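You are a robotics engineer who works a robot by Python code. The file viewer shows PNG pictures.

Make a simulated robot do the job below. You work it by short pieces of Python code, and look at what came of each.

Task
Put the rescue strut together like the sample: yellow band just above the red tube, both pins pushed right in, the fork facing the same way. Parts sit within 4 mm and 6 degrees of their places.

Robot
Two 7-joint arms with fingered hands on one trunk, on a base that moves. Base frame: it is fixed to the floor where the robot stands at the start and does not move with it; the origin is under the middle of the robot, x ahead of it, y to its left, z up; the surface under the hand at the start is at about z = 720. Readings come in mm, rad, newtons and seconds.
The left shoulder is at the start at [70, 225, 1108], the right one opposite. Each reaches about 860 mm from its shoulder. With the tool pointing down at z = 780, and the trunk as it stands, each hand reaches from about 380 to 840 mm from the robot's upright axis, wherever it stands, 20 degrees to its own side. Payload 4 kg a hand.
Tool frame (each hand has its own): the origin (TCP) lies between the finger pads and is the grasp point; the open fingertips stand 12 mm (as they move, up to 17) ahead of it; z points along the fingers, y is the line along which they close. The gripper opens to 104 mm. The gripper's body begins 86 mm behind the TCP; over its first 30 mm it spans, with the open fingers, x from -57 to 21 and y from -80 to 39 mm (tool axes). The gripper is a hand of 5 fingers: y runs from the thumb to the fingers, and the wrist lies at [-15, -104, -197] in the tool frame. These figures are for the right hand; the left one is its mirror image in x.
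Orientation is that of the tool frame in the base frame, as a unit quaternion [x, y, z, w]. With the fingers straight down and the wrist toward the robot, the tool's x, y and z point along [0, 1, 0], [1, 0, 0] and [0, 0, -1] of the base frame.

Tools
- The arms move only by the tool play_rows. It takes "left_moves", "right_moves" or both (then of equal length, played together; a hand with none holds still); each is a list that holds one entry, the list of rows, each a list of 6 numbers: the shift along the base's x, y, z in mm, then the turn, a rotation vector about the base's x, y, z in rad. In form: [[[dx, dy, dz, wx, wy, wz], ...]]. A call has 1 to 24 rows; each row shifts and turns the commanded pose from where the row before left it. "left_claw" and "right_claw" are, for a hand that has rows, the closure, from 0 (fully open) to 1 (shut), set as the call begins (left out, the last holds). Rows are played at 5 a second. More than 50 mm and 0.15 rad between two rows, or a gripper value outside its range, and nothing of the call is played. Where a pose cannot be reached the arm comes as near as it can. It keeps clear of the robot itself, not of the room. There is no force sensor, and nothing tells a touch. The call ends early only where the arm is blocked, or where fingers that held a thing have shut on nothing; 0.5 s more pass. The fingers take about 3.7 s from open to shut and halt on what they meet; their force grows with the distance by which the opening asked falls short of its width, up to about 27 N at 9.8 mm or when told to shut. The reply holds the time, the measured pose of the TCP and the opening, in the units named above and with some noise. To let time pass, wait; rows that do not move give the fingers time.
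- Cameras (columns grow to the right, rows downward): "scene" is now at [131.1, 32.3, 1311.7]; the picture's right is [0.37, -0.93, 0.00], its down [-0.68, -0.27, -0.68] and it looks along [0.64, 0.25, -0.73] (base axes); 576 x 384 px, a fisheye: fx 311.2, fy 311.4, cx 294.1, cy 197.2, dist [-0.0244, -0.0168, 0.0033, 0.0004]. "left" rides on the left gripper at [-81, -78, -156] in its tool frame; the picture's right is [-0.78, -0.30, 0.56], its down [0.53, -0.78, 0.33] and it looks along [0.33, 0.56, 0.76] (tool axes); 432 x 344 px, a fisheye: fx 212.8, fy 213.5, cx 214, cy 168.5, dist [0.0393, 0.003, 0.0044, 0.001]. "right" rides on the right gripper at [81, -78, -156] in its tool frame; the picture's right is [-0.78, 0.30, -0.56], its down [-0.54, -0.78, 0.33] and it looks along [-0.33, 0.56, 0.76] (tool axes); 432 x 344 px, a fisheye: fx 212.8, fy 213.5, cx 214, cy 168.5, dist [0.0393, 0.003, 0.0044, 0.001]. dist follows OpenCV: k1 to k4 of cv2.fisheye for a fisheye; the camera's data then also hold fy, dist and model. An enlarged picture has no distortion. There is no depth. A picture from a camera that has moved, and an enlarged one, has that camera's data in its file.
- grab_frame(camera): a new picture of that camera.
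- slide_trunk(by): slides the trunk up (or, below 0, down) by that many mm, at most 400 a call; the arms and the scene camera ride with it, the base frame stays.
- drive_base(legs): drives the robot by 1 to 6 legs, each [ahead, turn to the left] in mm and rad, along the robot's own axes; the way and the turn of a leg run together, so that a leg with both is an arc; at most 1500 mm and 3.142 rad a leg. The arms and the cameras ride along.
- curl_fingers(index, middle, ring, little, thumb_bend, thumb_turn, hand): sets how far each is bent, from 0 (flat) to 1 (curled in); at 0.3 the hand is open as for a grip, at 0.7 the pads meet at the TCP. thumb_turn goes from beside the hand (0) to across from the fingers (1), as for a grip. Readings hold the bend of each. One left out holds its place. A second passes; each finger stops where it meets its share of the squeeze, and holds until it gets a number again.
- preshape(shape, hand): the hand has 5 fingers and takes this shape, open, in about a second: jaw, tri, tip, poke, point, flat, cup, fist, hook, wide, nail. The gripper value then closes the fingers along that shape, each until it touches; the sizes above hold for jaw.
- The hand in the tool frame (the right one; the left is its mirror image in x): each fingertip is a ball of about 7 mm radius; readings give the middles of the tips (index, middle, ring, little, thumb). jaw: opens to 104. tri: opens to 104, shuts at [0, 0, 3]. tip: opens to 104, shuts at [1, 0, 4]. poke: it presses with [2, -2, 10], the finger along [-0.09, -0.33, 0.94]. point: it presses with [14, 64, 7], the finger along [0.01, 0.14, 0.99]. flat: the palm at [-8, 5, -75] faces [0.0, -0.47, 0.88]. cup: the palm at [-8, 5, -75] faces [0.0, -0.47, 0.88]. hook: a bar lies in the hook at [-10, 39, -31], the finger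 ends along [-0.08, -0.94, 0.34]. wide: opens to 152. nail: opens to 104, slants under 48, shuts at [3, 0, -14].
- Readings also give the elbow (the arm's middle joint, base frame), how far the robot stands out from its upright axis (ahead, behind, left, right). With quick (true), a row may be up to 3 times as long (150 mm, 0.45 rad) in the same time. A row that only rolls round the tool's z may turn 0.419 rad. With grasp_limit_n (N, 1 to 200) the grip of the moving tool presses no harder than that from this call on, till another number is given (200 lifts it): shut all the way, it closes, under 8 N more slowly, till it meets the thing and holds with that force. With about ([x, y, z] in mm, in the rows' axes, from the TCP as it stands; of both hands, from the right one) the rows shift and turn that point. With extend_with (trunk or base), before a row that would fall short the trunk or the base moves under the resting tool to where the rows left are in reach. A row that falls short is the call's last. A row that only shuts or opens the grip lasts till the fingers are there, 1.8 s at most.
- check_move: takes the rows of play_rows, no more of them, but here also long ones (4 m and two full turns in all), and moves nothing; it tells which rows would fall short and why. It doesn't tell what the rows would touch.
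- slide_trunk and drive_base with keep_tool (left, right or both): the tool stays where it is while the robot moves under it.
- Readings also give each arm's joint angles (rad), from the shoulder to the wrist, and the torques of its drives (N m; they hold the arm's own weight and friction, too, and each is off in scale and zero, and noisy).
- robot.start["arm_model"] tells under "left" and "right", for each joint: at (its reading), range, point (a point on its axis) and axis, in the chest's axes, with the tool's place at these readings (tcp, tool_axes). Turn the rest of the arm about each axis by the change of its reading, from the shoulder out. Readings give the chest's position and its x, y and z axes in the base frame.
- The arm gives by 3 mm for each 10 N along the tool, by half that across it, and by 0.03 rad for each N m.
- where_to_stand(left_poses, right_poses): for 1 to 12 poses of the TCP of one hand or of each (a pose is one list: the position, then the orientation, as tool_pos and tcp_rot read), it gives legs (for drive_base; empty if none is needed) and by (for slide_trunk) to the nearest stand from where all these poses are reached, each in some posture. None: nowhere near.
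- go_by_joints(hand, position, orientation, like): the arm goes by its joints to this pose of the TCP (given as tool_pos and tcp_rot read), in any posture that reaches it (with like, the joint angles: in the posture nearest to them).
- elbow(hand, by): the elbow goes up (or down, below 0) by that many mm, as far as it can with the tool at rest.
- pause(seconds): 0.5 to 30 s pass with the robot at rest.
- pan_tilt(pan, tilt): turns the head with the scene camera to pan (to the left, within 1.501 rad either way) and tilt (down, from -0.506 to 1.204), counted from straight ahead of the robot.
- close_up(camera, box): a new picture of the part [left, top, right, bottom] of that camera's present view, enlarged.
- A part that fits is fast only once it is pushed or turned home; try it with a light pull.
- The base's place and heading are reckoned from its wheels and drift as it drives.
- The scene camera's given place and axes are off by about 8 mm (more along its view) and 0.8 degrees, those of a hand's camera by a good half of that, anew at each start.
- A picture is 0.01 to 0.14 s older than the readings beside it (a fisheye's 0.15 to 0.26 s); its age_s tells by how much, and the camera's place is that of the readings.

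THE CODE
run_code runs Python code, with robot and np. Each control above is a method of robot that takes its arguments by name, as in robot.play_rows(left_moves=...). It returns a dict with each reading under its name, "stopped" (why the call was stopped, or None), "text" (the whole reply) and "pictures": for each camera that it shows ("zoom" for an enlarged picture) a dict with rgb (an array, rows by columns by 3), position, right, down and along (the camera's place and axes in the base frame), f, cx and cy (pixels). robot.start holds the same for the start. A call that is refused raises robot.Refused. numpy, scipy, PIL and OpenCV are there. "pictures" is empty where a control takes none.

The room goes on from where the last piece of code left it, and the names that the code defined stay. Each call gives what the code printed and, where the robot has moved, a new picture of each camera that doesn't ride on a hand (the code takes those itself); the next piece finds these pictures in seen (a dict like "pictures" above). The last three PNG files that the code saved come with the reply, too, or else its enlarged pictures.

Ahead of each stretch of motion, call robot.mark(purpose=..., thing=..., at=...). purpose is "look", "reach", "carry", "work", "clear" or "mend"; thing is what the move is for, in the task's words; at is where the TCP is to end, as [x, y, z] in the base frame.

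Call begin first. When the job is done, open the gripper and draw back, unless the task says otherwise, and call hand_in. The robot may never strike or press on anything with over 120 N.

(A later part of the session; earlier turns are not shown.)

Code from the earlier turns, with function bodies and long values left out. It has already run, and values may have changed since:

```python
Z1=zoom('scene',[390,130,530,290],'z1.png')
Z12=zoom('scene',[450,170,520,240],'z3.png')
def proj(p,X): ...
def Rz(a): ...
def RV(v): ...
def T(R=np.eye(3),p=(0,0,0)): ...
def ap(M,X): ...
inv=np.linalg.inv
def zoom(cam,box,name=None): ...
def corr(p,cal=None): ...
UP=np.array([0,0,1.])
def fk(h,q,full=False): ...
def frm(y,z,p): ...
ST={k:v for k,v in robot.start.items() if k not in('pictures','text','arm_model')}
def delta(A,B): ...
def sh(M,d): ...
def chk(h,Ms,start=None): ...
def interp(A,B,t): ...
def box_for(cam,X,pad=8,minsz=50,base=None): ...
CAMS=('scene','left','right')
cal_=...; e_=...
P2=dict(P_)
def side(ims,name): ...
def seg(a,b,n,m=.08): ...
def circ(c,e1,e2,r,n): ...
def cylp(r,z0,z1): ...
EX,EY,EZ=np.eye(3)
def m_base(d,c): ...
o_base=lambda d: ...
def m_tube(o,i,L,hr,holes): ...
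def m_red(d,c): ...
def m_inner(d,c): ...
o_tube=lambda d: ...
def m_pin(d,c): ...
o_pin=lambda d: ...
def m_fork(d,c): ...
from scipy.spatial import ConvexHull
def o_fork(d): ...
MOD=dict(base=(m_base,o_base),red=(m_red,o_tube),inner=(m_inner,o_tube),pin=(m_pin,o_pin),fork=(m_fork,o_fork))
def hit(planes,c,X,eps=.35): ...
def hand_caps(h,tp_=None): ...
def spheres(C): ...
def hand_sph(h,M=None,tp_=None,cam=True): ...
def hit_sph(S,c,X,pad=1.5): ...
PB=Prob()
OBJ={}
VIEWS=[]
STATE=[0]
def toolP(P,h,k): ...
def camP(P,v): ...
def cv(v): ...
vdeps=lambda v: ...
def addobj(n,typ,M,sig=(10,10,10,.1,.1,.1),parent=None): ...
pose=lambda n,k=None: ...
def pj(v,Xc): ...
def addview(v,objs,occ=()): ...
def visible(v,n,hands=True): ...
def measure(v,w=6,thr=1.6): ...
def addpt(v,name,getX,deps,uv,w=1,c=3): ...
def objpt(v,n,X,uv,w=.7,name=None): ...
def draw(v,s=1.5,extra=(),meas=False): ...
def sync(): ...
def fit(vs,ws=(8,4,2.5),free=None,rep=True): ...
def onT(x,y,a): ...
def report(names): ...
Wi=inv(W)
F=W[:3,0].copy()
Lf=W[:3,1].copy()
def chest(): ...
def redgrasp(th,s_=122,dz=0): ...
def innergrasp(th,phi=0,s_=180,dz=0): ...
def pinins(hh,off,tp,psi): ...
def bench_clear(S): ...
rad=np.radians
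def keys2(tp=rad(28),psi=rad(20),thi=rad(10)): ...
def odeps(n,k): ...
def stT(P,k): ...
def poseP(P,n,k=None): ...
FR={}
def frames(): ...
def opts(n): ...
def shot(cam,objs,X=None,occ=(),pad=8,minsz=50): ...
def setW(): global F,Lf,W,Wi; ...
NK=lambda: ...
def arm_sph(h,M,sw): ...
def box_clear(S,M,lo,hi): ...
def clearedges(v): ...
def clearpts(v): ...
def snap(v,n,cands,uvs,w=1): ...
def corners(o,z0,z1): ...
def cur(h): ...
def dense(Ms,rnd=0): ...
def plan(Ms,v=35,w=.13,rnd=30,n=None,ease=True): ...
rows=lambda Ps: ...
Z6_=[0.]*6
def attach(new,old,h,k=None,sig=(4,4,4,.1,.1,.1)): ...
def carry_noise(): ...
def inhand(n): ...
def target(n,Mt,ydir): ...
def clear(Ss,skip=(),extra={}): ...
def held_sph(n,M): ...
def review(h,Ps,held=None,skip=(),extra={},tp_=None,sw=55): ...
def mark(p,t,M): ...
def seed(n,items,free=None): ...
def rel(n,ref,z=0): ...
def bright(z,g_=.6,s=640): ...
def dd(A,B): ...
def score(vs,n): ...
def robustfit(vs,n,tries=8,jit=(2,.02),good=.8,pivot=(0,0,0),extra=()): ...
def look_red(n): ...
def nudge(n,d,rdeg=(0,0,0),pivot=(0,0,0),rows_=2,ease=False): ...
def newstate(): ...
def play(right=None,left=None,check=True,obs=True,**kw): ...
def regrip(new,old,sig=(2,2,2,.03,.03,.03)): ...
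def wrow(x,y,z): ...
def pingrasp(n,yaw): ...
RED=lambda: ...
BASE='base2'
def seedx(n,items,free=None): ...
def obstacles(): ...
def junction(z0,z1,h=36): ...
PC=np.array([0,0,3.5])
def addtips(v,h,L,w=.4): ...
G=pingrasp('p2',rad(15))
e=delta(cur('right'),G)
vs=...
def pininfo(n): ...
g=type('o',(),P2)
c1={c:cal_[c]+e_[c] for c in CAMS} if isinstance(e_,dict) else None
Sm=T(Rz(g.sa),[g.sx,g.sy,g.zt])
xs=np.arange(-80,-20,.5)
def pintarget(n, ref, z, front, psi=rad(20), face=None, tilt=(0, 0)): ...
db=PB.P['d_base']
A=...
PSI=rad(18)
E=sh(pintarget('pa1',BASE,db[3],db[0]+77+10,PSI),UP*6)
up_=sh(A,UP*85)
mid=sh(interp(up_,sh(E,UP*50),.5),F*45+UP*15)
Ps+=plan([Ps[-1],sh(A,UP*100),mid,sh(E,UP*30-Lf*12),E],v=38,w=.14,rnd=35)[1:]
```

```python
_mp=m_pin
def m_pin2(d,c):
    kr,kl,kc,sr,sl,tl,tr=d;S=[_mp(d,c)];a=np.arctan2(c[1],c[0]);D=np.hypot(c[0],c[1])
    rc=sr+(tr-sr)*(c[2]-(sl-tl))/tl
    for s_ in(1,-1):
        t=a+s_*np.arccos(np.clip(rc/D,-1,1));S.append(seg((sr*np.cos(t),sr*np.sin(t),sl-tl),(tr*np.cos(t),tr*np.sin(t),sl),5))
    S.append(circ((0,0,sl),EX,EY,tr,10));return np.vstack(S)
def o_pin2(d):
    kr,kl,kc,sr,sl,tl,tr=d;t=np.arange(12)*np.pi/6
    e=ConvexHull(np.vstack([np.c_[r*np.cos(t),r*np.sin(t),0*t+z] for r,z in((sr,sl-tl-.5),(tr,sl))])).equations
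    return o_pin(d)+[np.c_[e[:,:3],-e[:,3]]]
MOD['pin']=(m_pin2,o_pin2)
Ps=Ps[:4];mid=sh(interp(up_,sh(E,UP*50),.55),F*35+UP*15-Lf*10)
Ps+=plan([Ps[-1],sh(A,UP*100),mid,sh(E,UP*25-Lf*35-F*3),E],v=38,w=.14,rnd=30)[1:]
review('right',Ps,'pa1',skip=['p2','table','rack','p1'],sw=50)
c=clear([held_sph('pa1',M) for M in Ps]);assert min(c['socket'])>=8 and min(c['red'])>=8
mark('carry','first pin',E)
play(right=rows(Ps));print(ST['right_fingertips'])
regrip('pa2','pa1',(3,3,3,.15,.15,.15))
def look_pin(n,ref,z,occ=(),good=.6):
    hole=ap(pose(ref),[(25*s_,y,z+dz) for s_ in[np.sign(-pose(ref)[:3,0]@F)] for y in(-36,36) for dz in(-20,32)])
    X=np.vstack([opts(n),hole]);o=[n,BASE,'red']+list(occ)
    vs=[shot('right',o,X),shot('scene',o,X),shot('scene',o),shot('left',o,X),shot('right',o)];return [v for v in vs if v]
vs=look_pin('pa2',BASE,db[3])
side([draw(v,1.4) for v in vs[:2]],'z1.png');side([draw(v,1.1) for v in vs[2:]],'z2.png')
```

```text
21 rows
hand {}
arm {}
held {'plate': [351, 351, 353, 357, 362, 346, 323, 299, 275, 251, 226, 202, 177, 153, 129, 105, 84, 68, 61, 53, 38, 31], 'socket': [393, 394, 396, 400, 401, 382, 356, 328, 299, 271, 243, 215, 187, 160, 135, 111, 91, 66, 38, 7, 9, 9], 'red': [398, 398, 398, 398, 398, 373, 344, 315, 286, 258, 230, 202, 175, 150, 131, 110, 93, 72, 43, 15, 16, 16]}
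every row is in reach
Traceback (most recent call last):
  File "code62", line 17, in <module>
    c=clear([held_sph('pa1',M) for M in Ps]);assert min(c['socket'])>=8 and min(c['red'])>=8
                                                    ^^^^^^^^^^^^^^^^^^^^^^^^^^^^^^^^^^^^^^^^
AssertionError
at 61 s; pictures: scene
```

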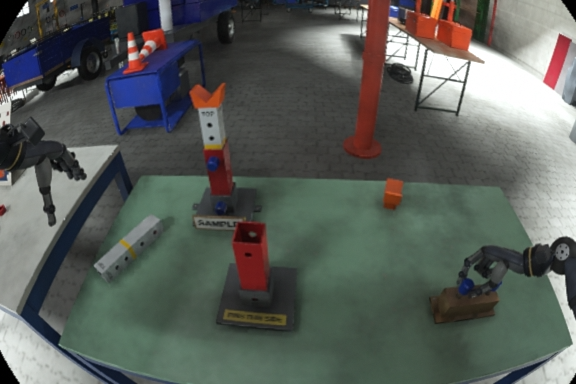

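```python
E=sh(pintarget('pa1',BASE,db[3],db[0]+77+14,PSI),UP*6)
Ps=Ps[:4];Ps+=plan([Ps[-1],sh(A,UP*100),mid,sh(E,UP*25-Lf*40-F*3),E],v=38,w=.14,rnd=30)[1:]
c=clear([held_sph('pa1',M) for M in Ps]);print(min(c['socket']));assert min(c['socket'])>=8 and min(c['red'])>=8
mark('carry','first pin',E)
play(right=rows(Ps));print(ST['right_fingertips'])
regrip('pa2','pa1',(3,3,3,.15,.15,.15))
def look_pin(n,ref,z,occ=(),good=.6):
    hole=ap(pose(ref),[(25*s_,y,z+dz) for s_ in[np.sign(-pose(ref)[:3,0]@F)] for y in(-36,36) for dz in(-20,32)])
    X=np.vstack([opts(n),hole]);o=[n,BASE,'red']+list(occ)
    vs=[shot('right',o,X),shot('scene',o,X),shot('scene',o),shot('left',o,X),shot('right',o)];return [v for v in vs if v]
vs=look_pin('pa2',BASE,db[3])
side([draw(v,1.4) for v in vs[:2]],'z1.png');side([draw(v,1.1) for v in vs[2:]],'z2.png')
```

```text
12
right W [-140.25   10.69   51.25] open 15.9 q [ 0.61  0.17 -1.61  2.11 -0.3  -1.57 -0.3 ] elbow [-240. -330.  120.] tq [5.65, -4.47, 4.17, 5.93, -0.69, 0.51, 0.18] chest z 1108.2
[[8.6, 16.1, 3.3], [-8.6, 14.7, 4.1], [-25.4, -3.7, -66.2], [-36.4, -5.0, -71.7], [-0.2, -19.2, 2.7]]
not in view left ['pa2', 'base2', 'red']
at 66 s; pictures: scene, z1.png, z2.png
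```

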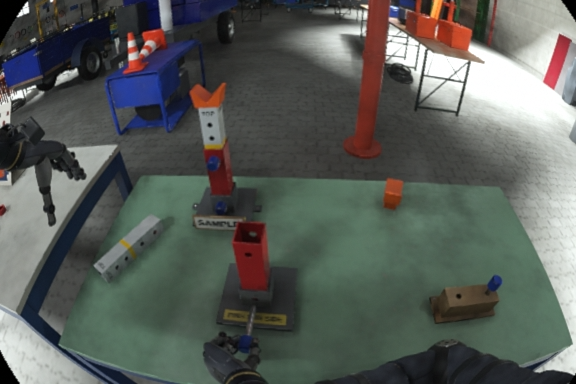

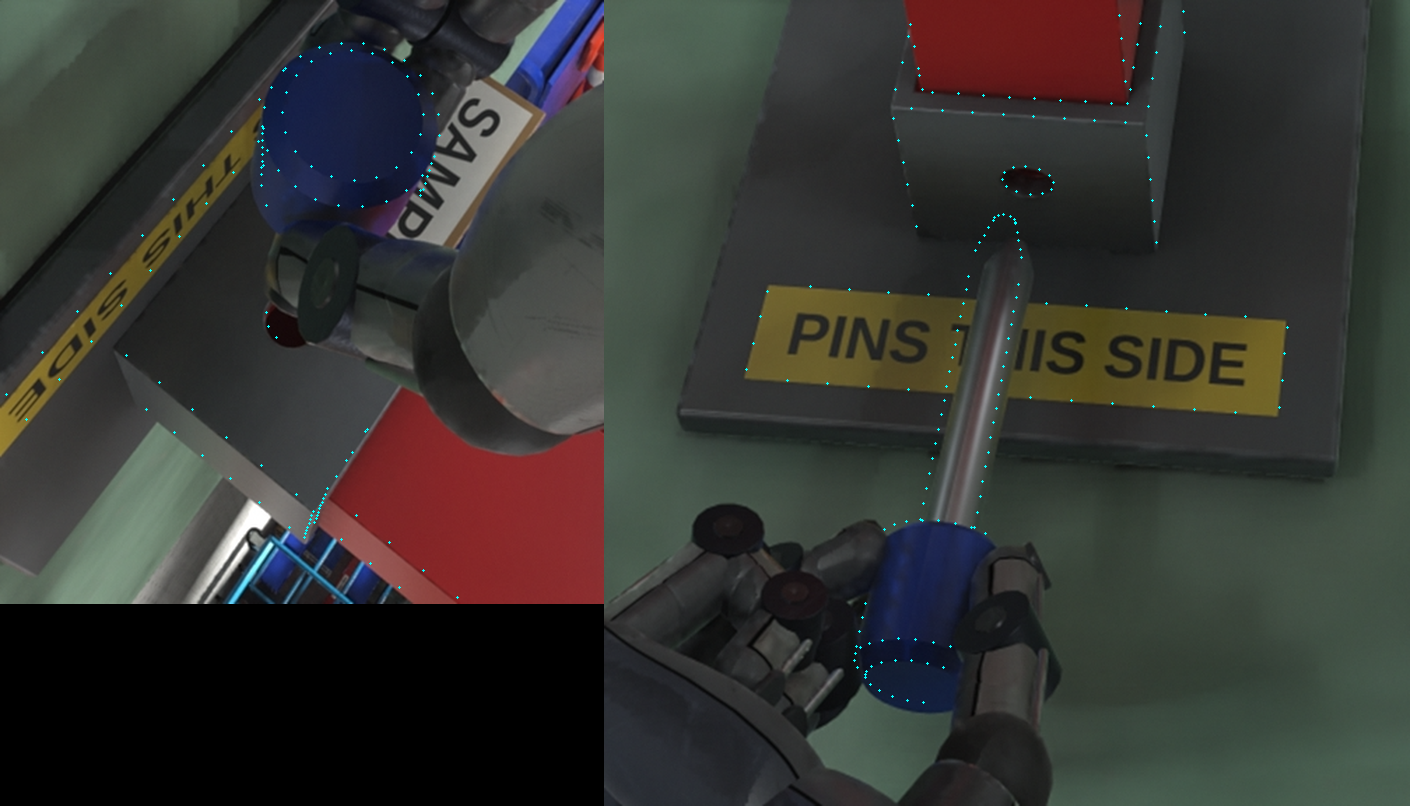

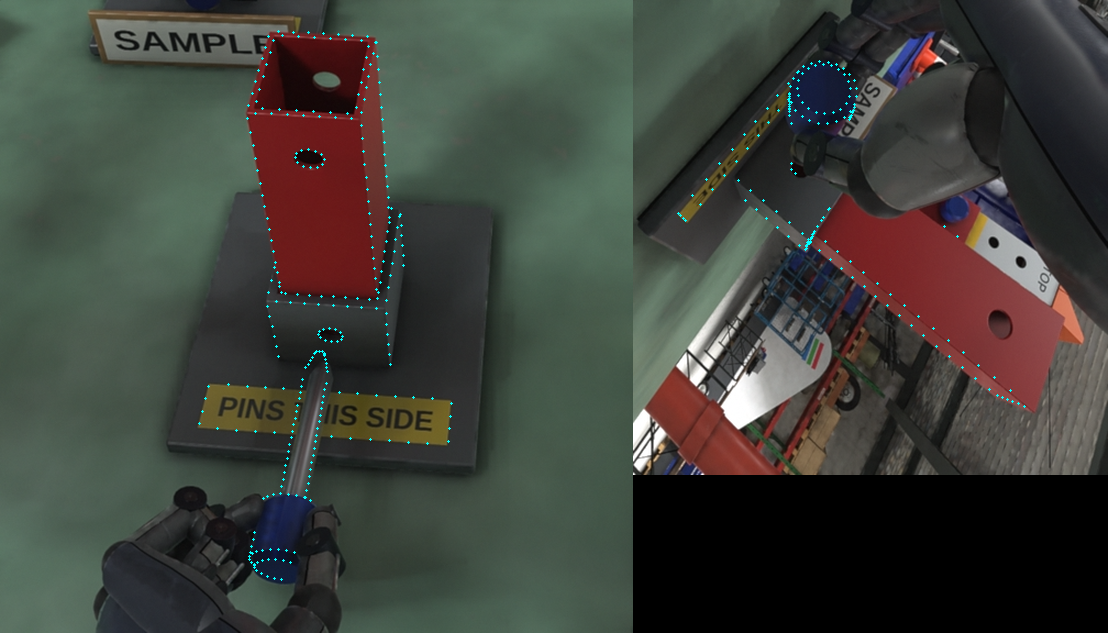

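```python
vk=shot('right',['pa2'],ap(pose('pa2'),corners(14,-27,3)))
tipbox=lambda n:ap(pose(n),corners(14,45,95))
vt=shot('scene',['pa2',BASE],tipbox('pa2'),occ=['red'])
print(proj(corr(FR['left']),ap(pose('pa2'),[[0,0,77],[0,0,50]])))
vl=addview(zoom('left',[372,100,432,190]),['pa2',BASE,'red'])
def bdraw(v,s=1.5,gm=.6):
    u=dict(v);u['rgb']=(255*(v['rgb']/255.)**gm).astype(np.uint8);return draw(u,s)
side([bdraw(vk,1.6),bdraw(vt,1.2),bdraw(vl,1.6)],'z1.png')
```

```text
[[432.19 155.81]
 [439.96 167.96]]
at 66 s; pictures: none, as the robot has not moved
```

View /workdir/runs/start0/z1.png

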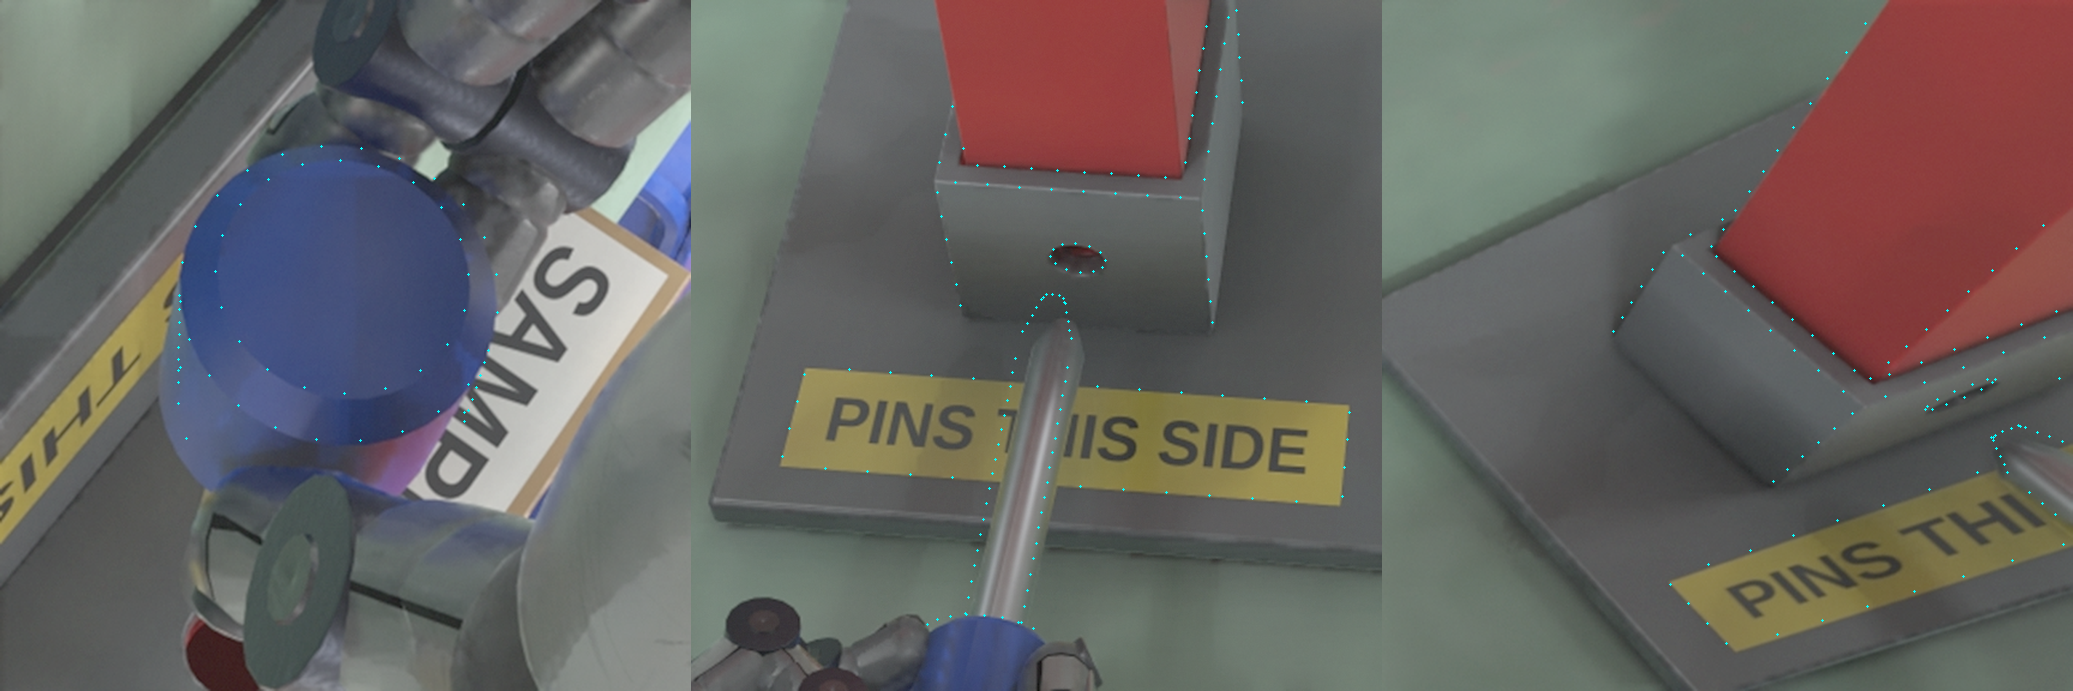

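```python
CNT=[0]
def out(ims):
    CNT[0]+=1;side(ims,'o%03d.png'%CNT[0])
def fit_static(vs,n,ws=(10,6,3,2),extra=()):
    keep=[v['objs'] for v in vs]
    for v in vs: clearedges(v);v['objs']=[o for o in v['objs'] if o!=n];v['occ']=v['occ']+[n]
    fit(vs,ws,free=NK()+list(extra),rep=False)
    for v,o in zip(vs,keep): v['objs']=o;v['occ']=v['occ'][:-1]
vs+=[vk,vt,vl];fit_static(vs,'pa2');report(NK())
seedx('pa2',[(vt,(0,0,77.2),(373/1.2,321/1.2)),(vl,(0,0,77.2),(630/1.6,452/1.6)),(vk,(0,0,-27.1),(345/1.6,278/1.6)),(vs[1],(0,0,-27.1),((918-604)/1.4,688/1.4))])
fit(vs,(6,4,2,2),free=['o_pa2','d_pin']+NK());report(['d_pin']+NK());pininfo('pa2')
def pinrel(n,ref,z):
    R=pose(ref)@T(Rz(np.pi) if pose(ref)[:3,0]@F<0 else np.eye(3),[0,0,z]);M=inv(R)@pose(n);d=M[:3,2]
    print('tip',ap(M,[0,0,PB.P['d_pin'][4]]),'origin',M[:3,3],'yaw %.2f pitch(up) %.2f'%(np.degrees(np.arctan2(d[1],d[0])),np.degrees(np.arcsin(d[2]))));return M
pinrel('pa2',BASE,db[3])
out([bdraw(vk,1.4),bdraw(vt,1.05),bdraw(vl,1.4)]);out([bdraw(v,1.3) for v in vs[:2]])
```

```text
n_scene_18 (array([ 0.19, -0.44, -0.13]), array([-0.02,  0.03,  0.04])) sd [0.66 0.65 0.67 0.   0.   0.  ]
n_left_18 (array([ 0.28,  0.45, -0.49]), array([-0.03, -0.02, -0.04])) sd [0.73 0.73 0.89 0.   0.   0.  ]
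n_right_18 (array([0.39, 1.13, 0.66]), array([ 0.  ,  0.09, -0.14])) sd [0.3  0.32 0.66 0.   0.   0.  ]
seed res [[-1.0, 2.0], [-1.0, -4.0], [-0.0, 1.0], [-1.0, 1.0]]
103 right [('pa2', 62, 0.28), ('base2', 51, 0.29), ('red', 6, 0.18)]
104 scene [('pa2', 76, 0.37), ('base2', 84, 0.2), ('red', 9, 0.34)]
105 scene [('pa2', 80, 0.26), ('base2', 96, 0.2), ('red', 109, 0.25)]
106 right [('pa2', 58, 0.28), ('base2', 58, 0.33), ('red', 36, 0.29)]
107 right [('pa2', 62, 0.31)]
108 scene [('pa2', 53, 0.46), ('base2', 93, 0.21)]
109 left [('pa2', 13, 0.5), ('base2', 70, 0.39), ('red', 18, 0.25)]
d_pin [14.03 27.12  3.03  6.02 76.75  7.01  2.88] sd [0.02 0.04 0.03 0.04 0.37 0.48 0.21]
n_scene_18 (array([ 0.11, -0.45, -0.05]), array([-0.02,  0.04,  0.04])) sd [0.63 0.64 0.65 0.   0.   0.  ]
n_left_18 (array([ 0.18,  0.55, -0.35]), array([-0.05,  0.  , -0.02])) sd [0.73 0.73 0.9  0.   0.   0.  ]
n_right_18 (array([0.48, 0.93, 0.32]), array([-0.05,  0.11, -0.17])) sd [0.21 0.23 0.4  0.   0.   0.  ]
pin dir in tool [-0.45  0.01  0.9 ] origin [-1.35 -1.43 12.41] 
tips in pin frame (r,z) [(np.float64(18.3), np.float64(-12.4)), (np.float64(19.1), np.float64(-4.1)), (np.float64(18.0), np.float64(-9.4))]
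tip [-45.73   0.54  -3.01] origin [-122.25    2.62    2.57] yaw -1.56 pitch(up) -4.17
at 66 s; pictures: o001.png, o002.png
```

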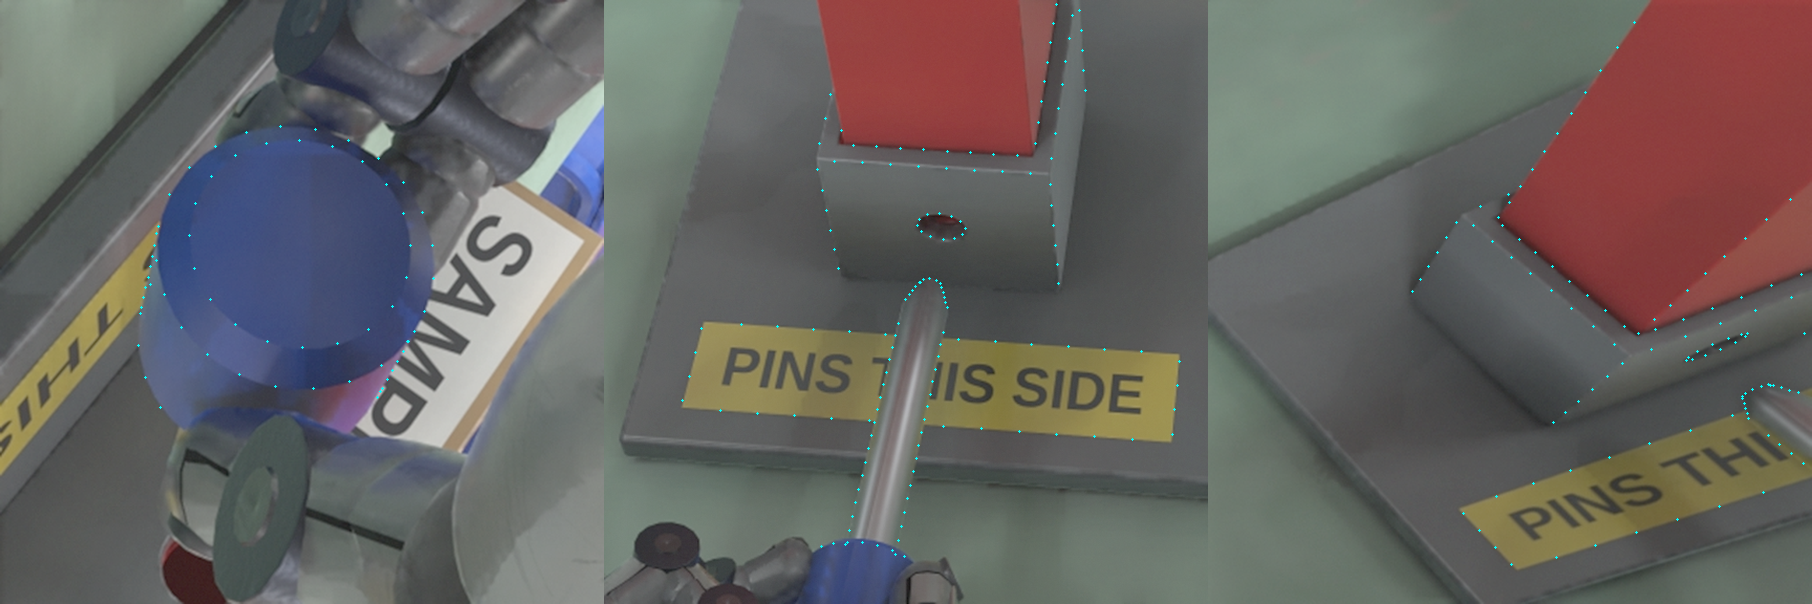

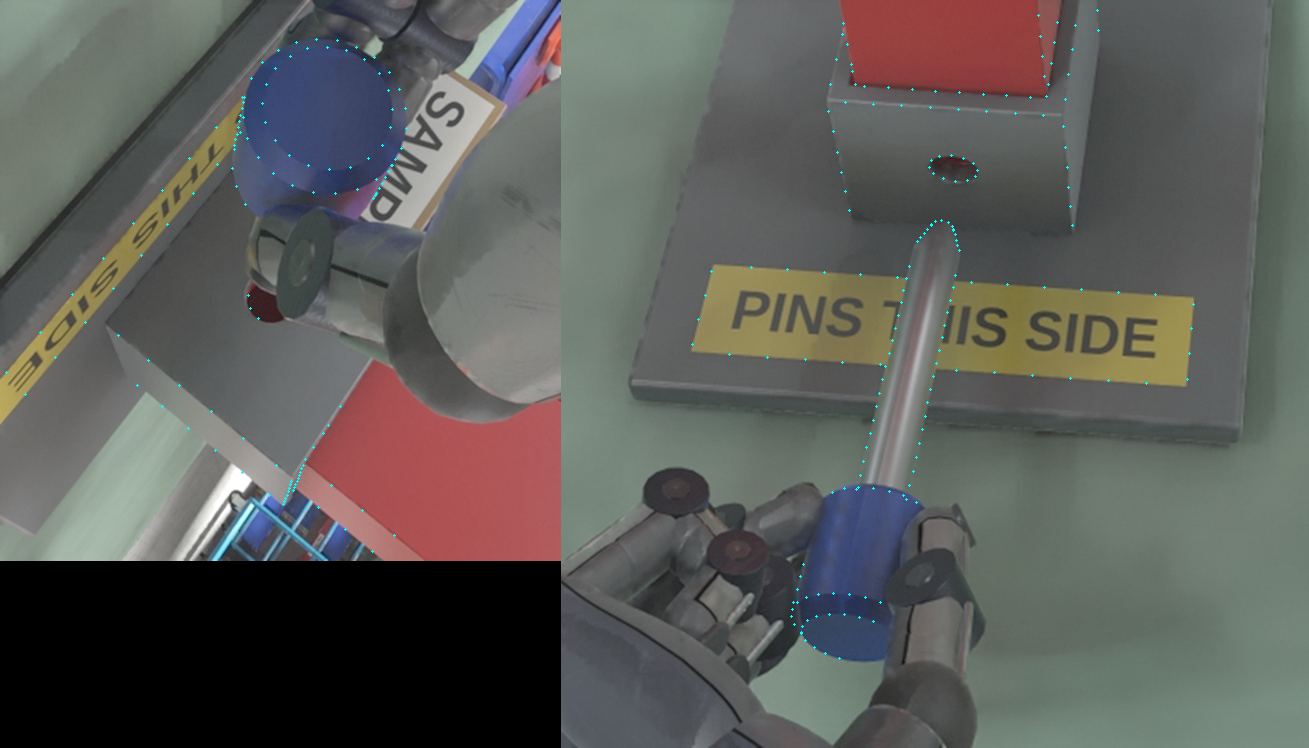

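```python
PSI=rad(20);SL=PB.P['d_pin'][4]
E=pintarget('pa2',BASE,db[3],db[0]+SL+2,PSI);E2=pintarget('pa2',BASE,db[3],db[0]+3,PSI)
print(clear([hand_sph('right',interp(E,E2,t)) for t in np.linspace(0,1,5)]),'camera',ap(Wi@E,[85,-85,-165]))
mark('work','first pin',E2)
play(right=rows(plan([cur('right'),E],n=3)));carry_noise()
regrip('pa3','pa2')
def look_pin(n,ref,z,occ=(),extra=(),left=True,tries=3):
    hole=ap(pose(ref),[(25*s_,y,z+dz) for s_ in[np.sign(-pose(ref)[:3,0]@F)] for y in(-36,36) for dz in(-20,32)])
    X=np.vstack([opts(n),hole]);o=[n,BASE,'red']+list(occ)
    vs=[shot('right',[n],ap(pose(n),corners(14,-27,3))),shot('scene',o,X),addview(zoom('left',[345,85,432,190]),o) if left is True else shot('left',o,X) if left else None,shot('right',o,X),shot('scene',o),shot('right',o)];vs=[v for v in vs if v]
    fit_static(vs,n,extra=extra);robustfit(vs,n,tries=tries,jit=(1,.03),good=.6,extra=extra);pininfo(n);M=pinrel(n,ref,z)
    out([bdraw(v,620/v['rgb'].shape[0]) for v in vs[:3]]);return vs,M
vs,M=look_pin('pa3',BASE,db[3])
```

```text
{'table': [25, 25, 24, 24, 24], 'plate': [39, 23, 13, 13, 13], 'socket': [75, 56, 37, 18, -1], 'red': [81, 62, 43, 24, 5]} camera [-321.82  -53.02   73.12]
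right W [-128.66    8.8    48.45] open 15.5 q [ 0.63  0.19 -1.64  2.09 -0.34 -1.53 -0.32] elbow [-238. -336.  126.] tq [6.68, -4.46, 4.27, 6.0, -0.75, 0.41, 0.12] chest z 1108.2
110 right [('pa3', 68, 0.21)]
111 scene [('pa3', 80, 0.38), ('base2', 82, 0.18), ('red', 9, 0.66)]
112 left [('pa3', 27, 0.47), ('base2', 73, 0.33), ('red', 28, 0.27)]
113 right [('pa3', 69, 0.15), ('base2', 49, 0.38), ('red', 5, 0.08)]
114 scene [('pa3', 77, 0.22), ('base2', 93, 0.15), ('red', 111, 0.25)]
115 right [('pa3', 67, 0.27), ('base2', 57, 0.48), ('red', 40, 0.2)]
score 0.83 tries 2
pin dir in tool [-0.46  0.    0.89] origin [-1.82 -1.29 12.59] 
tips in pin frame (r,z) [(np.float64(18.1), np.float64(-13.0)), (np.float64(18.2), np.float64(-3.2)), (np.float64(18.1), np.float64(-9.6))]
tip [-32.95   1.02   0.79] origin [-109.69    0.81   -0.27] yaw 0.16 pitch(up) 0.80
at 67 s; pictures: scene, o003.png
```

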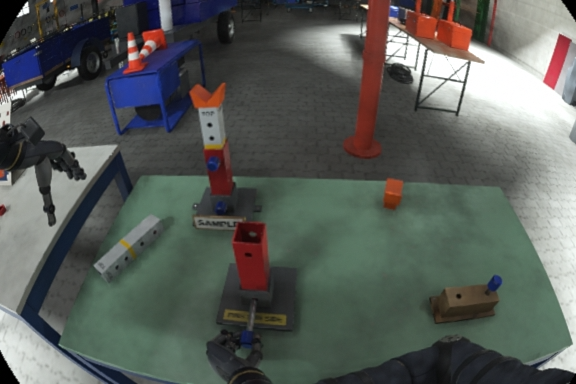

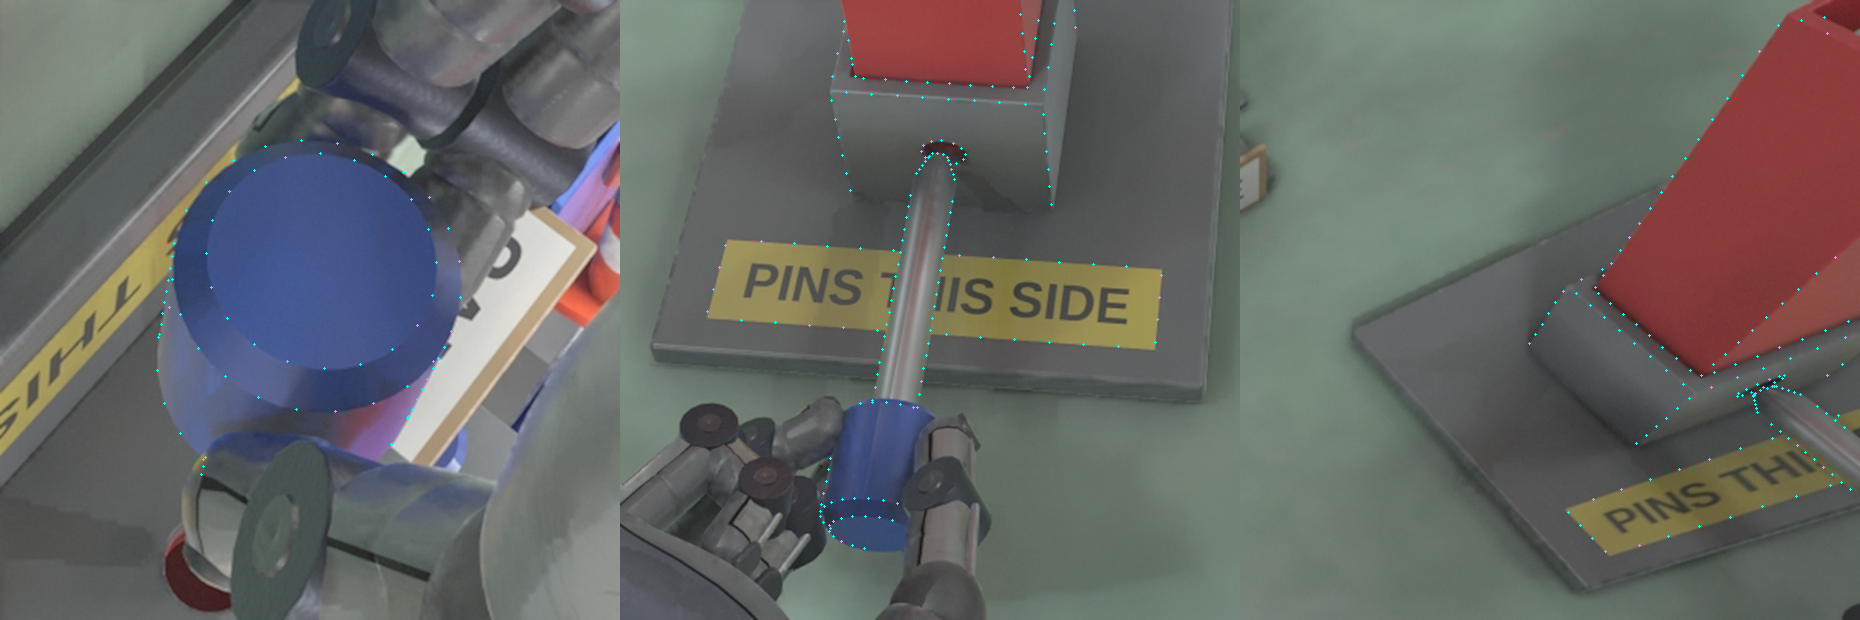

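```python
def along(ref): d=pose(ref)[:3,0];return d*np.sign(d@F)
E=pintarget('pa3',BASE,db[3],db[0]+SL-2,PSI);D=along(BASE)
Ps=[cur('right')]+[sh(E,D*x) for x in(0,5,11,19,29,37,41)]
play(right=rows(Ps));carry_noise()
regrip('pa4','pa3')
def newbase():
    global BASE
    n='base%d'%(STATE[0]+100);regrip(n,BASE,(1.5,1.5,.2,.002,.002,.015))
    for v in VIEWS:
        if (v['id'],'red') in PB.blocks: PB.blocks.pop((v['id'],'red'))
    BASE=n;OBJ['red']['parent']=n;regrip('red','red',(.4,.4,.2,.01,.01,.01));return ['o_'+n,'o_red']
BASE1=pose(BASE).copy()
vs,M=look_pin('pa4',BASE,db[3]);report(NK())
```

```text
right W [-83.53   2.74  48.65] open 15.5 q [ 0.69  0.23 -1.56  2.04 -0.23 -1.43 -0.34] elbow [-222. -347.  139.] tq [7.73, -4.95, 4.77, 5.81, -0.91, 0.52, 0.11] chest z 1108.2
116 right [('pa4', 64, 0.25)]
117 scene [('pa4', 43, 0.45), ('base2', 70, 0.25), ('red', 17, 0.49)]
118 left [('pa4', 17, 0.31), ('base2', 68, 0.42), ('red', 29, 0.24)]
119 right [('pa4', 62, 0.3), ('base2', 47, 0.3), ('red', 5, 0.13)]
120 scene [('pa4', 40, 0.38), ('base2', 75, 0.37), ('red', 111, 0.3)]
121 right [('pa4', 60, 0.35), ('base2', 63, 0.32), ('red', 26, 0.21)]
score 0.82 tries 2
pin dir in tool [-0.46  0.01  0.89] origin [-1.65 -1.5  12.05] 
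tips in pin frame (r,z) [(np.float64(18.4), np.float64(-12.4)), (np.float64(18.3), np.float64(-2.6)), (np.float64(17.2), np.float64(-9.5))]
tip [10.34 -0.49  0.02] origin [-66.41  -0.83  -0.23] yaw 0.25 pitch(up) 0.18
n_scene_20 (array([-0.23, -0.24,  0.16]), array([-0.  ,  0.05,  0.04])) sd [0.65 0.65 0.68 0.   0.   0.  ]
n_left_20 (array([ 0.34,  0.59, -0.73]), array([ 0.01,  0.  , -0.03])) sd [0.74 0.74 0.73 0.   0.   0.  ]
n_right_20 (array([ 2.89,  0.3 , -1.43]), array([-0.02,  0.07, -0.07])) sd [0.14 0.17 0.33 0.   0.   0.  ]
at 69 s; pictures: scene, o004.png
```

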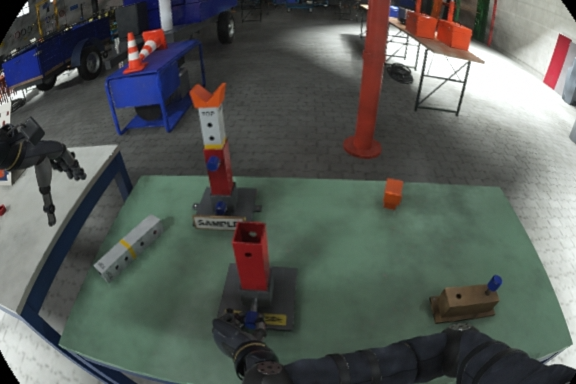

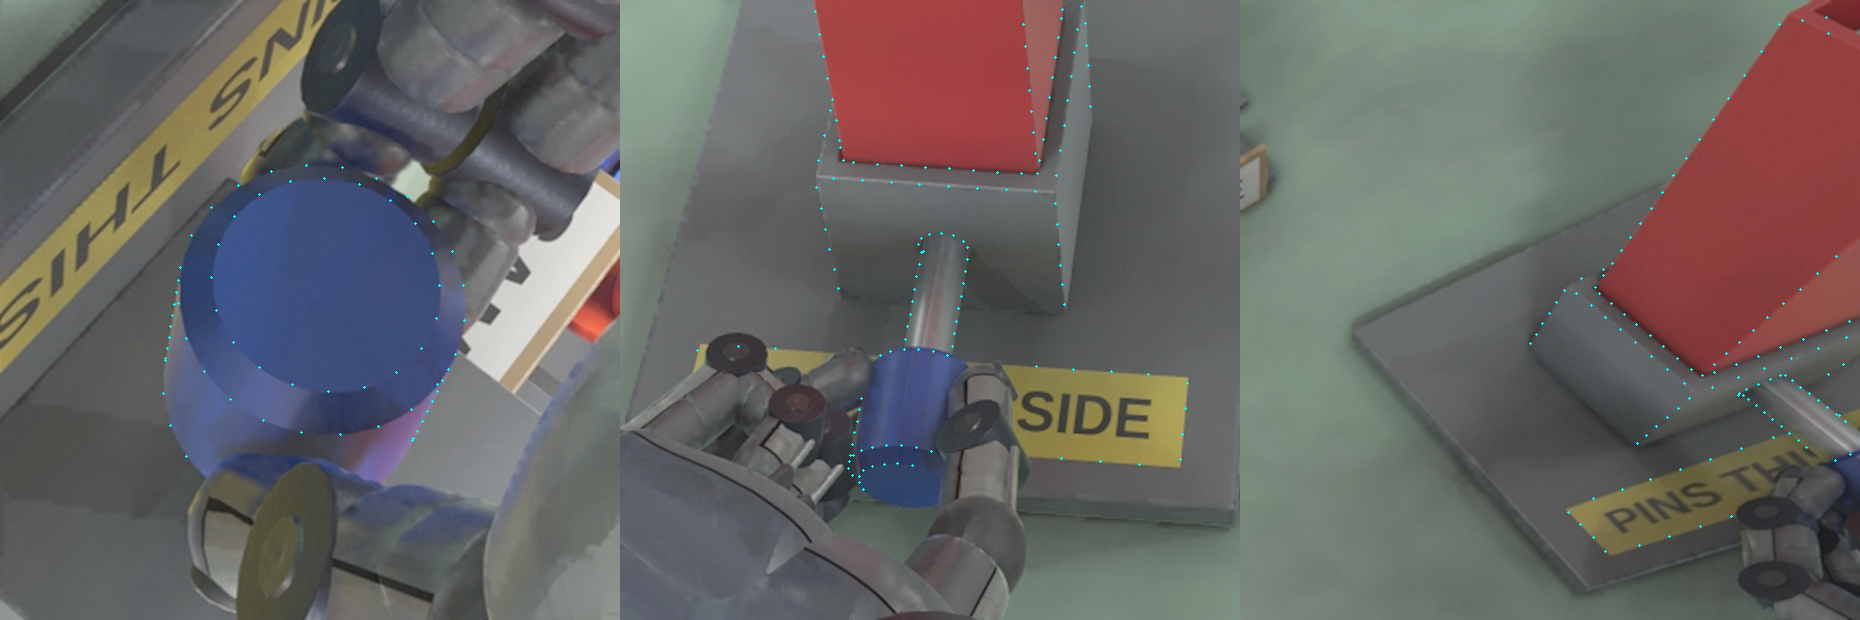

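```python
E=sh(cur('right'),Lf*.7)
Ps=[cur('right')]+[sh(E,D*x) for x in(7,13,18,24,29,32.5,35)]
play(right=rows(Ps));carry_noise();print(ST['right_fingertips'])
regrip('pa5','pa4');ex=newbase()
vs,M=look_pin('pa5',BASE,db[3],extra=ex);print('base moved',dd(BASE1,pose(BASE)));rel('red',BASE,db[2])
```

```text
right W [-54.67  -0.2   49.05] open 16.3 q [ 0.73  0.25 -1.53  1.99 -0.16 -1.36 -0.35] elbow [-211. -358.  150.] tq [12.89, -1.14, 8.96, 3.07, -2.44, 0.17, -0.17] chest z 1108.0
[[8.6, 16.1, 3.3], [-9.7, 13.9, 3.0], [-25.4, -3.7, -66.2], [-36.4, -5.0, -71.7], [1.0, -18.6, 2.8]]
122 right [('pa5', 65, 0.15)]
123 scene [('pa5', 18, 0.25), ('base121', 64, 0.28), ('red', 29, 0.18)]
124 left [('pa5', 16, 0.33), ('base121', 58, 0.26), ('red', 29, 0.22)]
125 right [('pa5', 65, 0.18), ('base121', 39, 0.25), ('red', 1, 0.48)]
126 scene [('pa5', 17, 0.35), ('base121', 64, 0.19), ('red', 110, 0.23)]
127 right [('pa5', 60, 0.22), ('base121', 61, 0.24), ('red', 20, 0.27)]
score 0.84 tries 2
pin dir in tool [-0.47  0.    0.88] origin [-1.65 -1.39 12.25] 
tips in pin frame (r,z) [(np.float64(18.2), np.float64(-12.6)), (np.float64(19.1), np.float64(-4.4)), (np.float64(17.3), np.float64(-9.6))]
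tip [41.03 -0.04 -0.02] origin [-35.72  -0.76  -0.24] yaw 0.53 pitch(up) 0.16
base moved [-0.41 -0.62  0.07 -0.01 -0.06 -0.03]
red in base121 pos [  0.13  -0.55 -59.83] rot deg [ 0.06 -0.    0.17]
at 71 s; pictures: scene, o005.png
```

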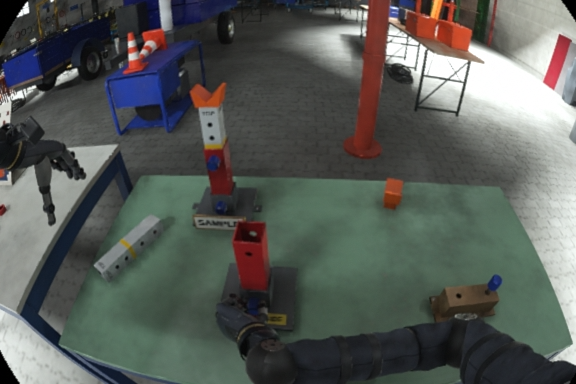

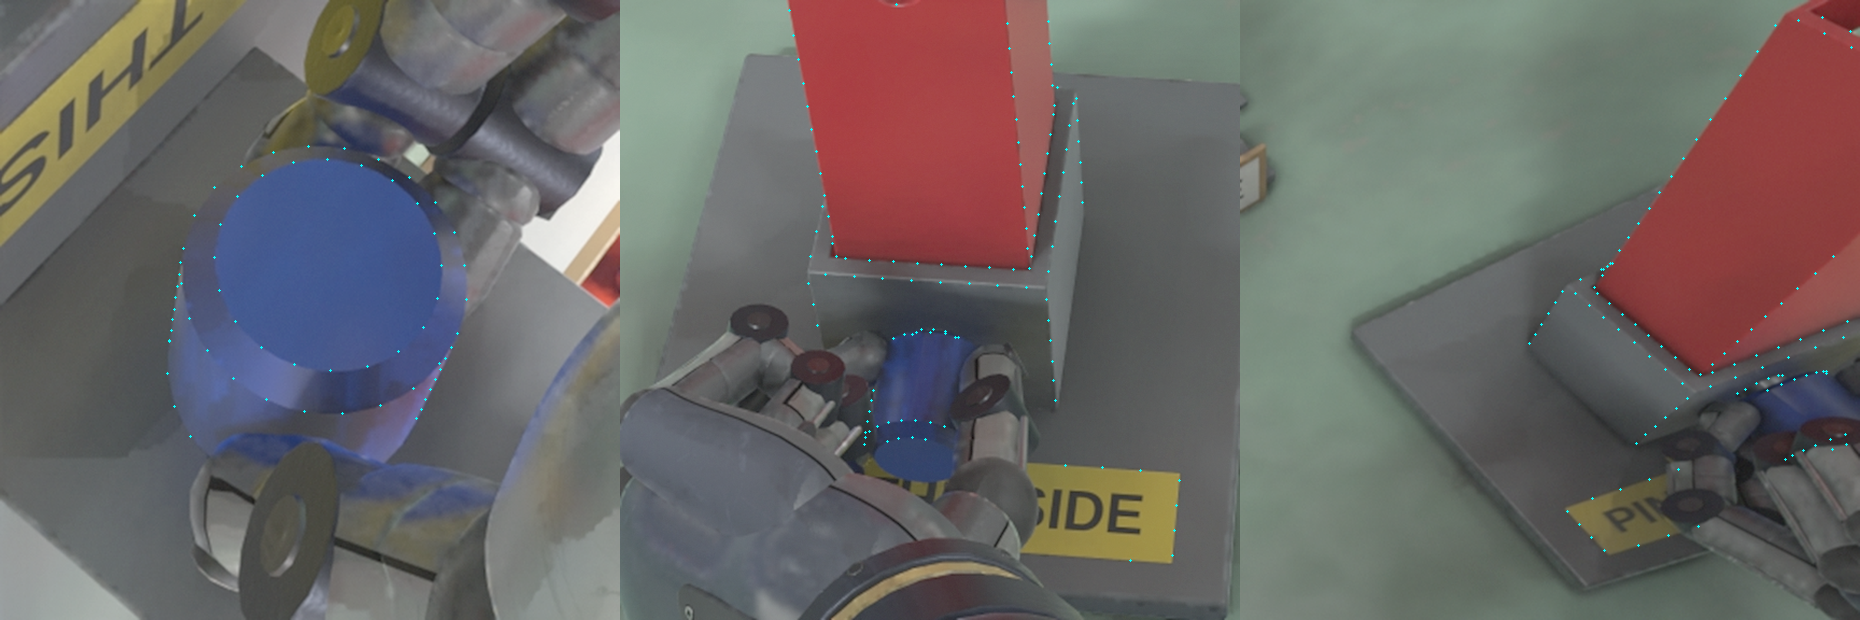

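```python
Xk=ap(pose('pa5'),[(x,y,z) for x in(-25,25) for y in(-30,50) for z in(-15,8)])
zs=[zoom(c,box_for(c,Xk,2,40)) for c in CAMS]
out([bright(z,.55,660) for z in zs])
def wrench(h,dtq):
    C=chest();Tt,ps,ax=fk(h,ST[h+'_joint angles'],True);ps=ap(Wi@C,ps);ax=ax@(Wi@C)[:3,:3].T;p=(Wi@C@Tt)[:3,3]
    J=np.c_[np.cross(ax,(p-ps)/1000),ax];w=np.array([3,3,4,4,12,12,20.])
    return np.linalg.lstsq(J*w[:,None],np.array(dtq)*w,rcond=None)[0]
print(wrench('right',np.array(ST['right_joint torques'])-[8.3,-4.8,4.9,5.9,-.85,.55,.11]))
```

```text
[13.49 -3.91  1.03  0.44  0.45  0.74]
at 71 s; pictures: o006.png
```

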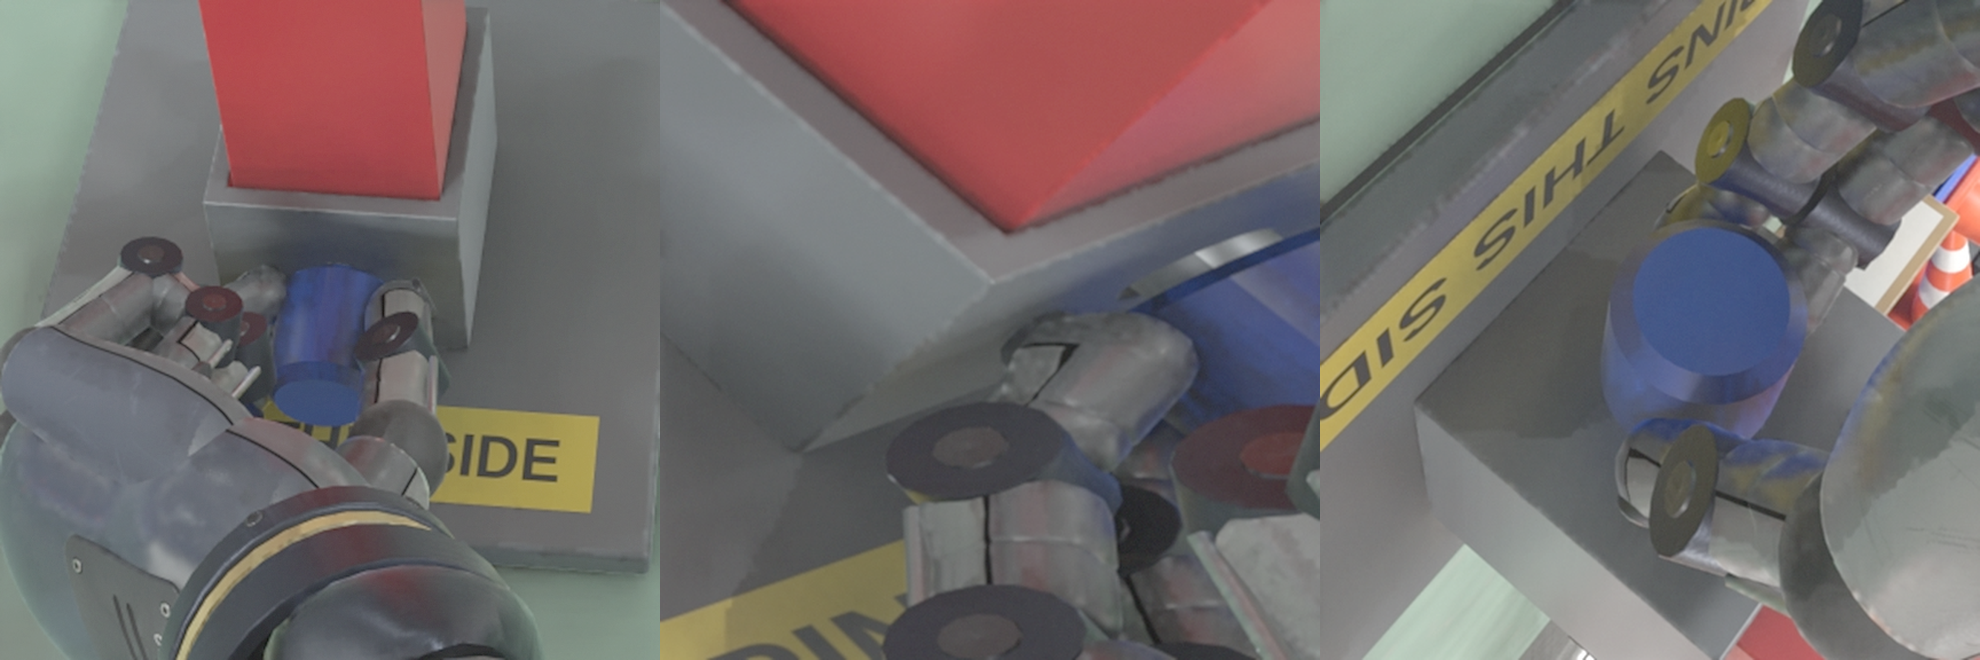

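```python
drow=lambda x,d=None:[float(v) for v in (D if d is None else d)*x]+[0.,0.,0.]
mark('work','first pin',sh(cur('right'),-D*4))
play(right=[drow(-3.5),Z6_,Z6_,drow(-3),drow(-3.5)],right_claw=.65);carry_noise()
tq_free=np.array(ST['right_joint torques'])
addobj('pinA','pin',inv(pose(BASE))@pose('pa5',STATE[0]-1),(3,.5,.5,.01,.01,.01),BASE)
def look_fixed(n,ref,z,extra=(),occ=()):
    o=[n,BASE,'red']+list(occ);X=ap(pose(n),corners(36,-30,10))
    vs=[shot('right',[n],ap(pose(n),corners(14,-27,3))),shot('scene',o,X),shot('left',o,X),shot('scene',o),shot('right',o)];vs=[v for v in vs if v]
    fit(vs,(12,8,5,3,2,2),free=['o_'+n]+NK()+list(extra));M=pinrel(n,ref,z)
    print('tips in pin frame (r,z)',[(round(float(np.hypot(*p[:2])),1),round(float(p[2]),1)) for p in ap(inv(pose(n))@cur('right'),np.array(ST['right_fingertips'])[[0,1,4]])],'PC',ap(inv(pose(n))@cur('right'),PC))
    out([bdraw(v,620/v['rgb'].shape[0]) for v in vs[:3]]);return vs,M
vs,M=look_fixed('pinA',BASE,db[3])
```

```text
right W [-58.39  -1.01  47.55] open 36.6 q [ 0.72  0.25 -1.53  2.   -0.18 -1.37 -0.35] elbow [-213. -354.  147.] tq [7.62, -4.34, 4.5, 5.91, -0.79, 0.52, 0.21] chest z 1106.8
128 right [('pinA', 18, 1.03)]
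129 scene [('pinA', 38, 0.42), ('base121', 61, 0.27), ('red', 16, 0.32)]
130 left [('pinA', 15, 0.58), ('base121', 48, 0.36), ('red', 6, 0.87)]
131 scene [('pinA', 37, 0.3), ('base121', 63, 0.19), ('red', 111, 0.37)]
132 right [('pinA', 45, 0.85), ('base121', 39, 0.45), ('red', 19, 0.33)]
tip [40.5   0.33  0.11] origin [-36.23  -0.86  -0.77] yaw 0.89 pitch(up) 0.66
tips in pin frame (r,z) [(28.4, -14.8), (29.7, -6.1), (25.4, -12.8)] PC [ -2.32  -0.17 -11.53]
at 73 s; pictures: scene, o007.png
```

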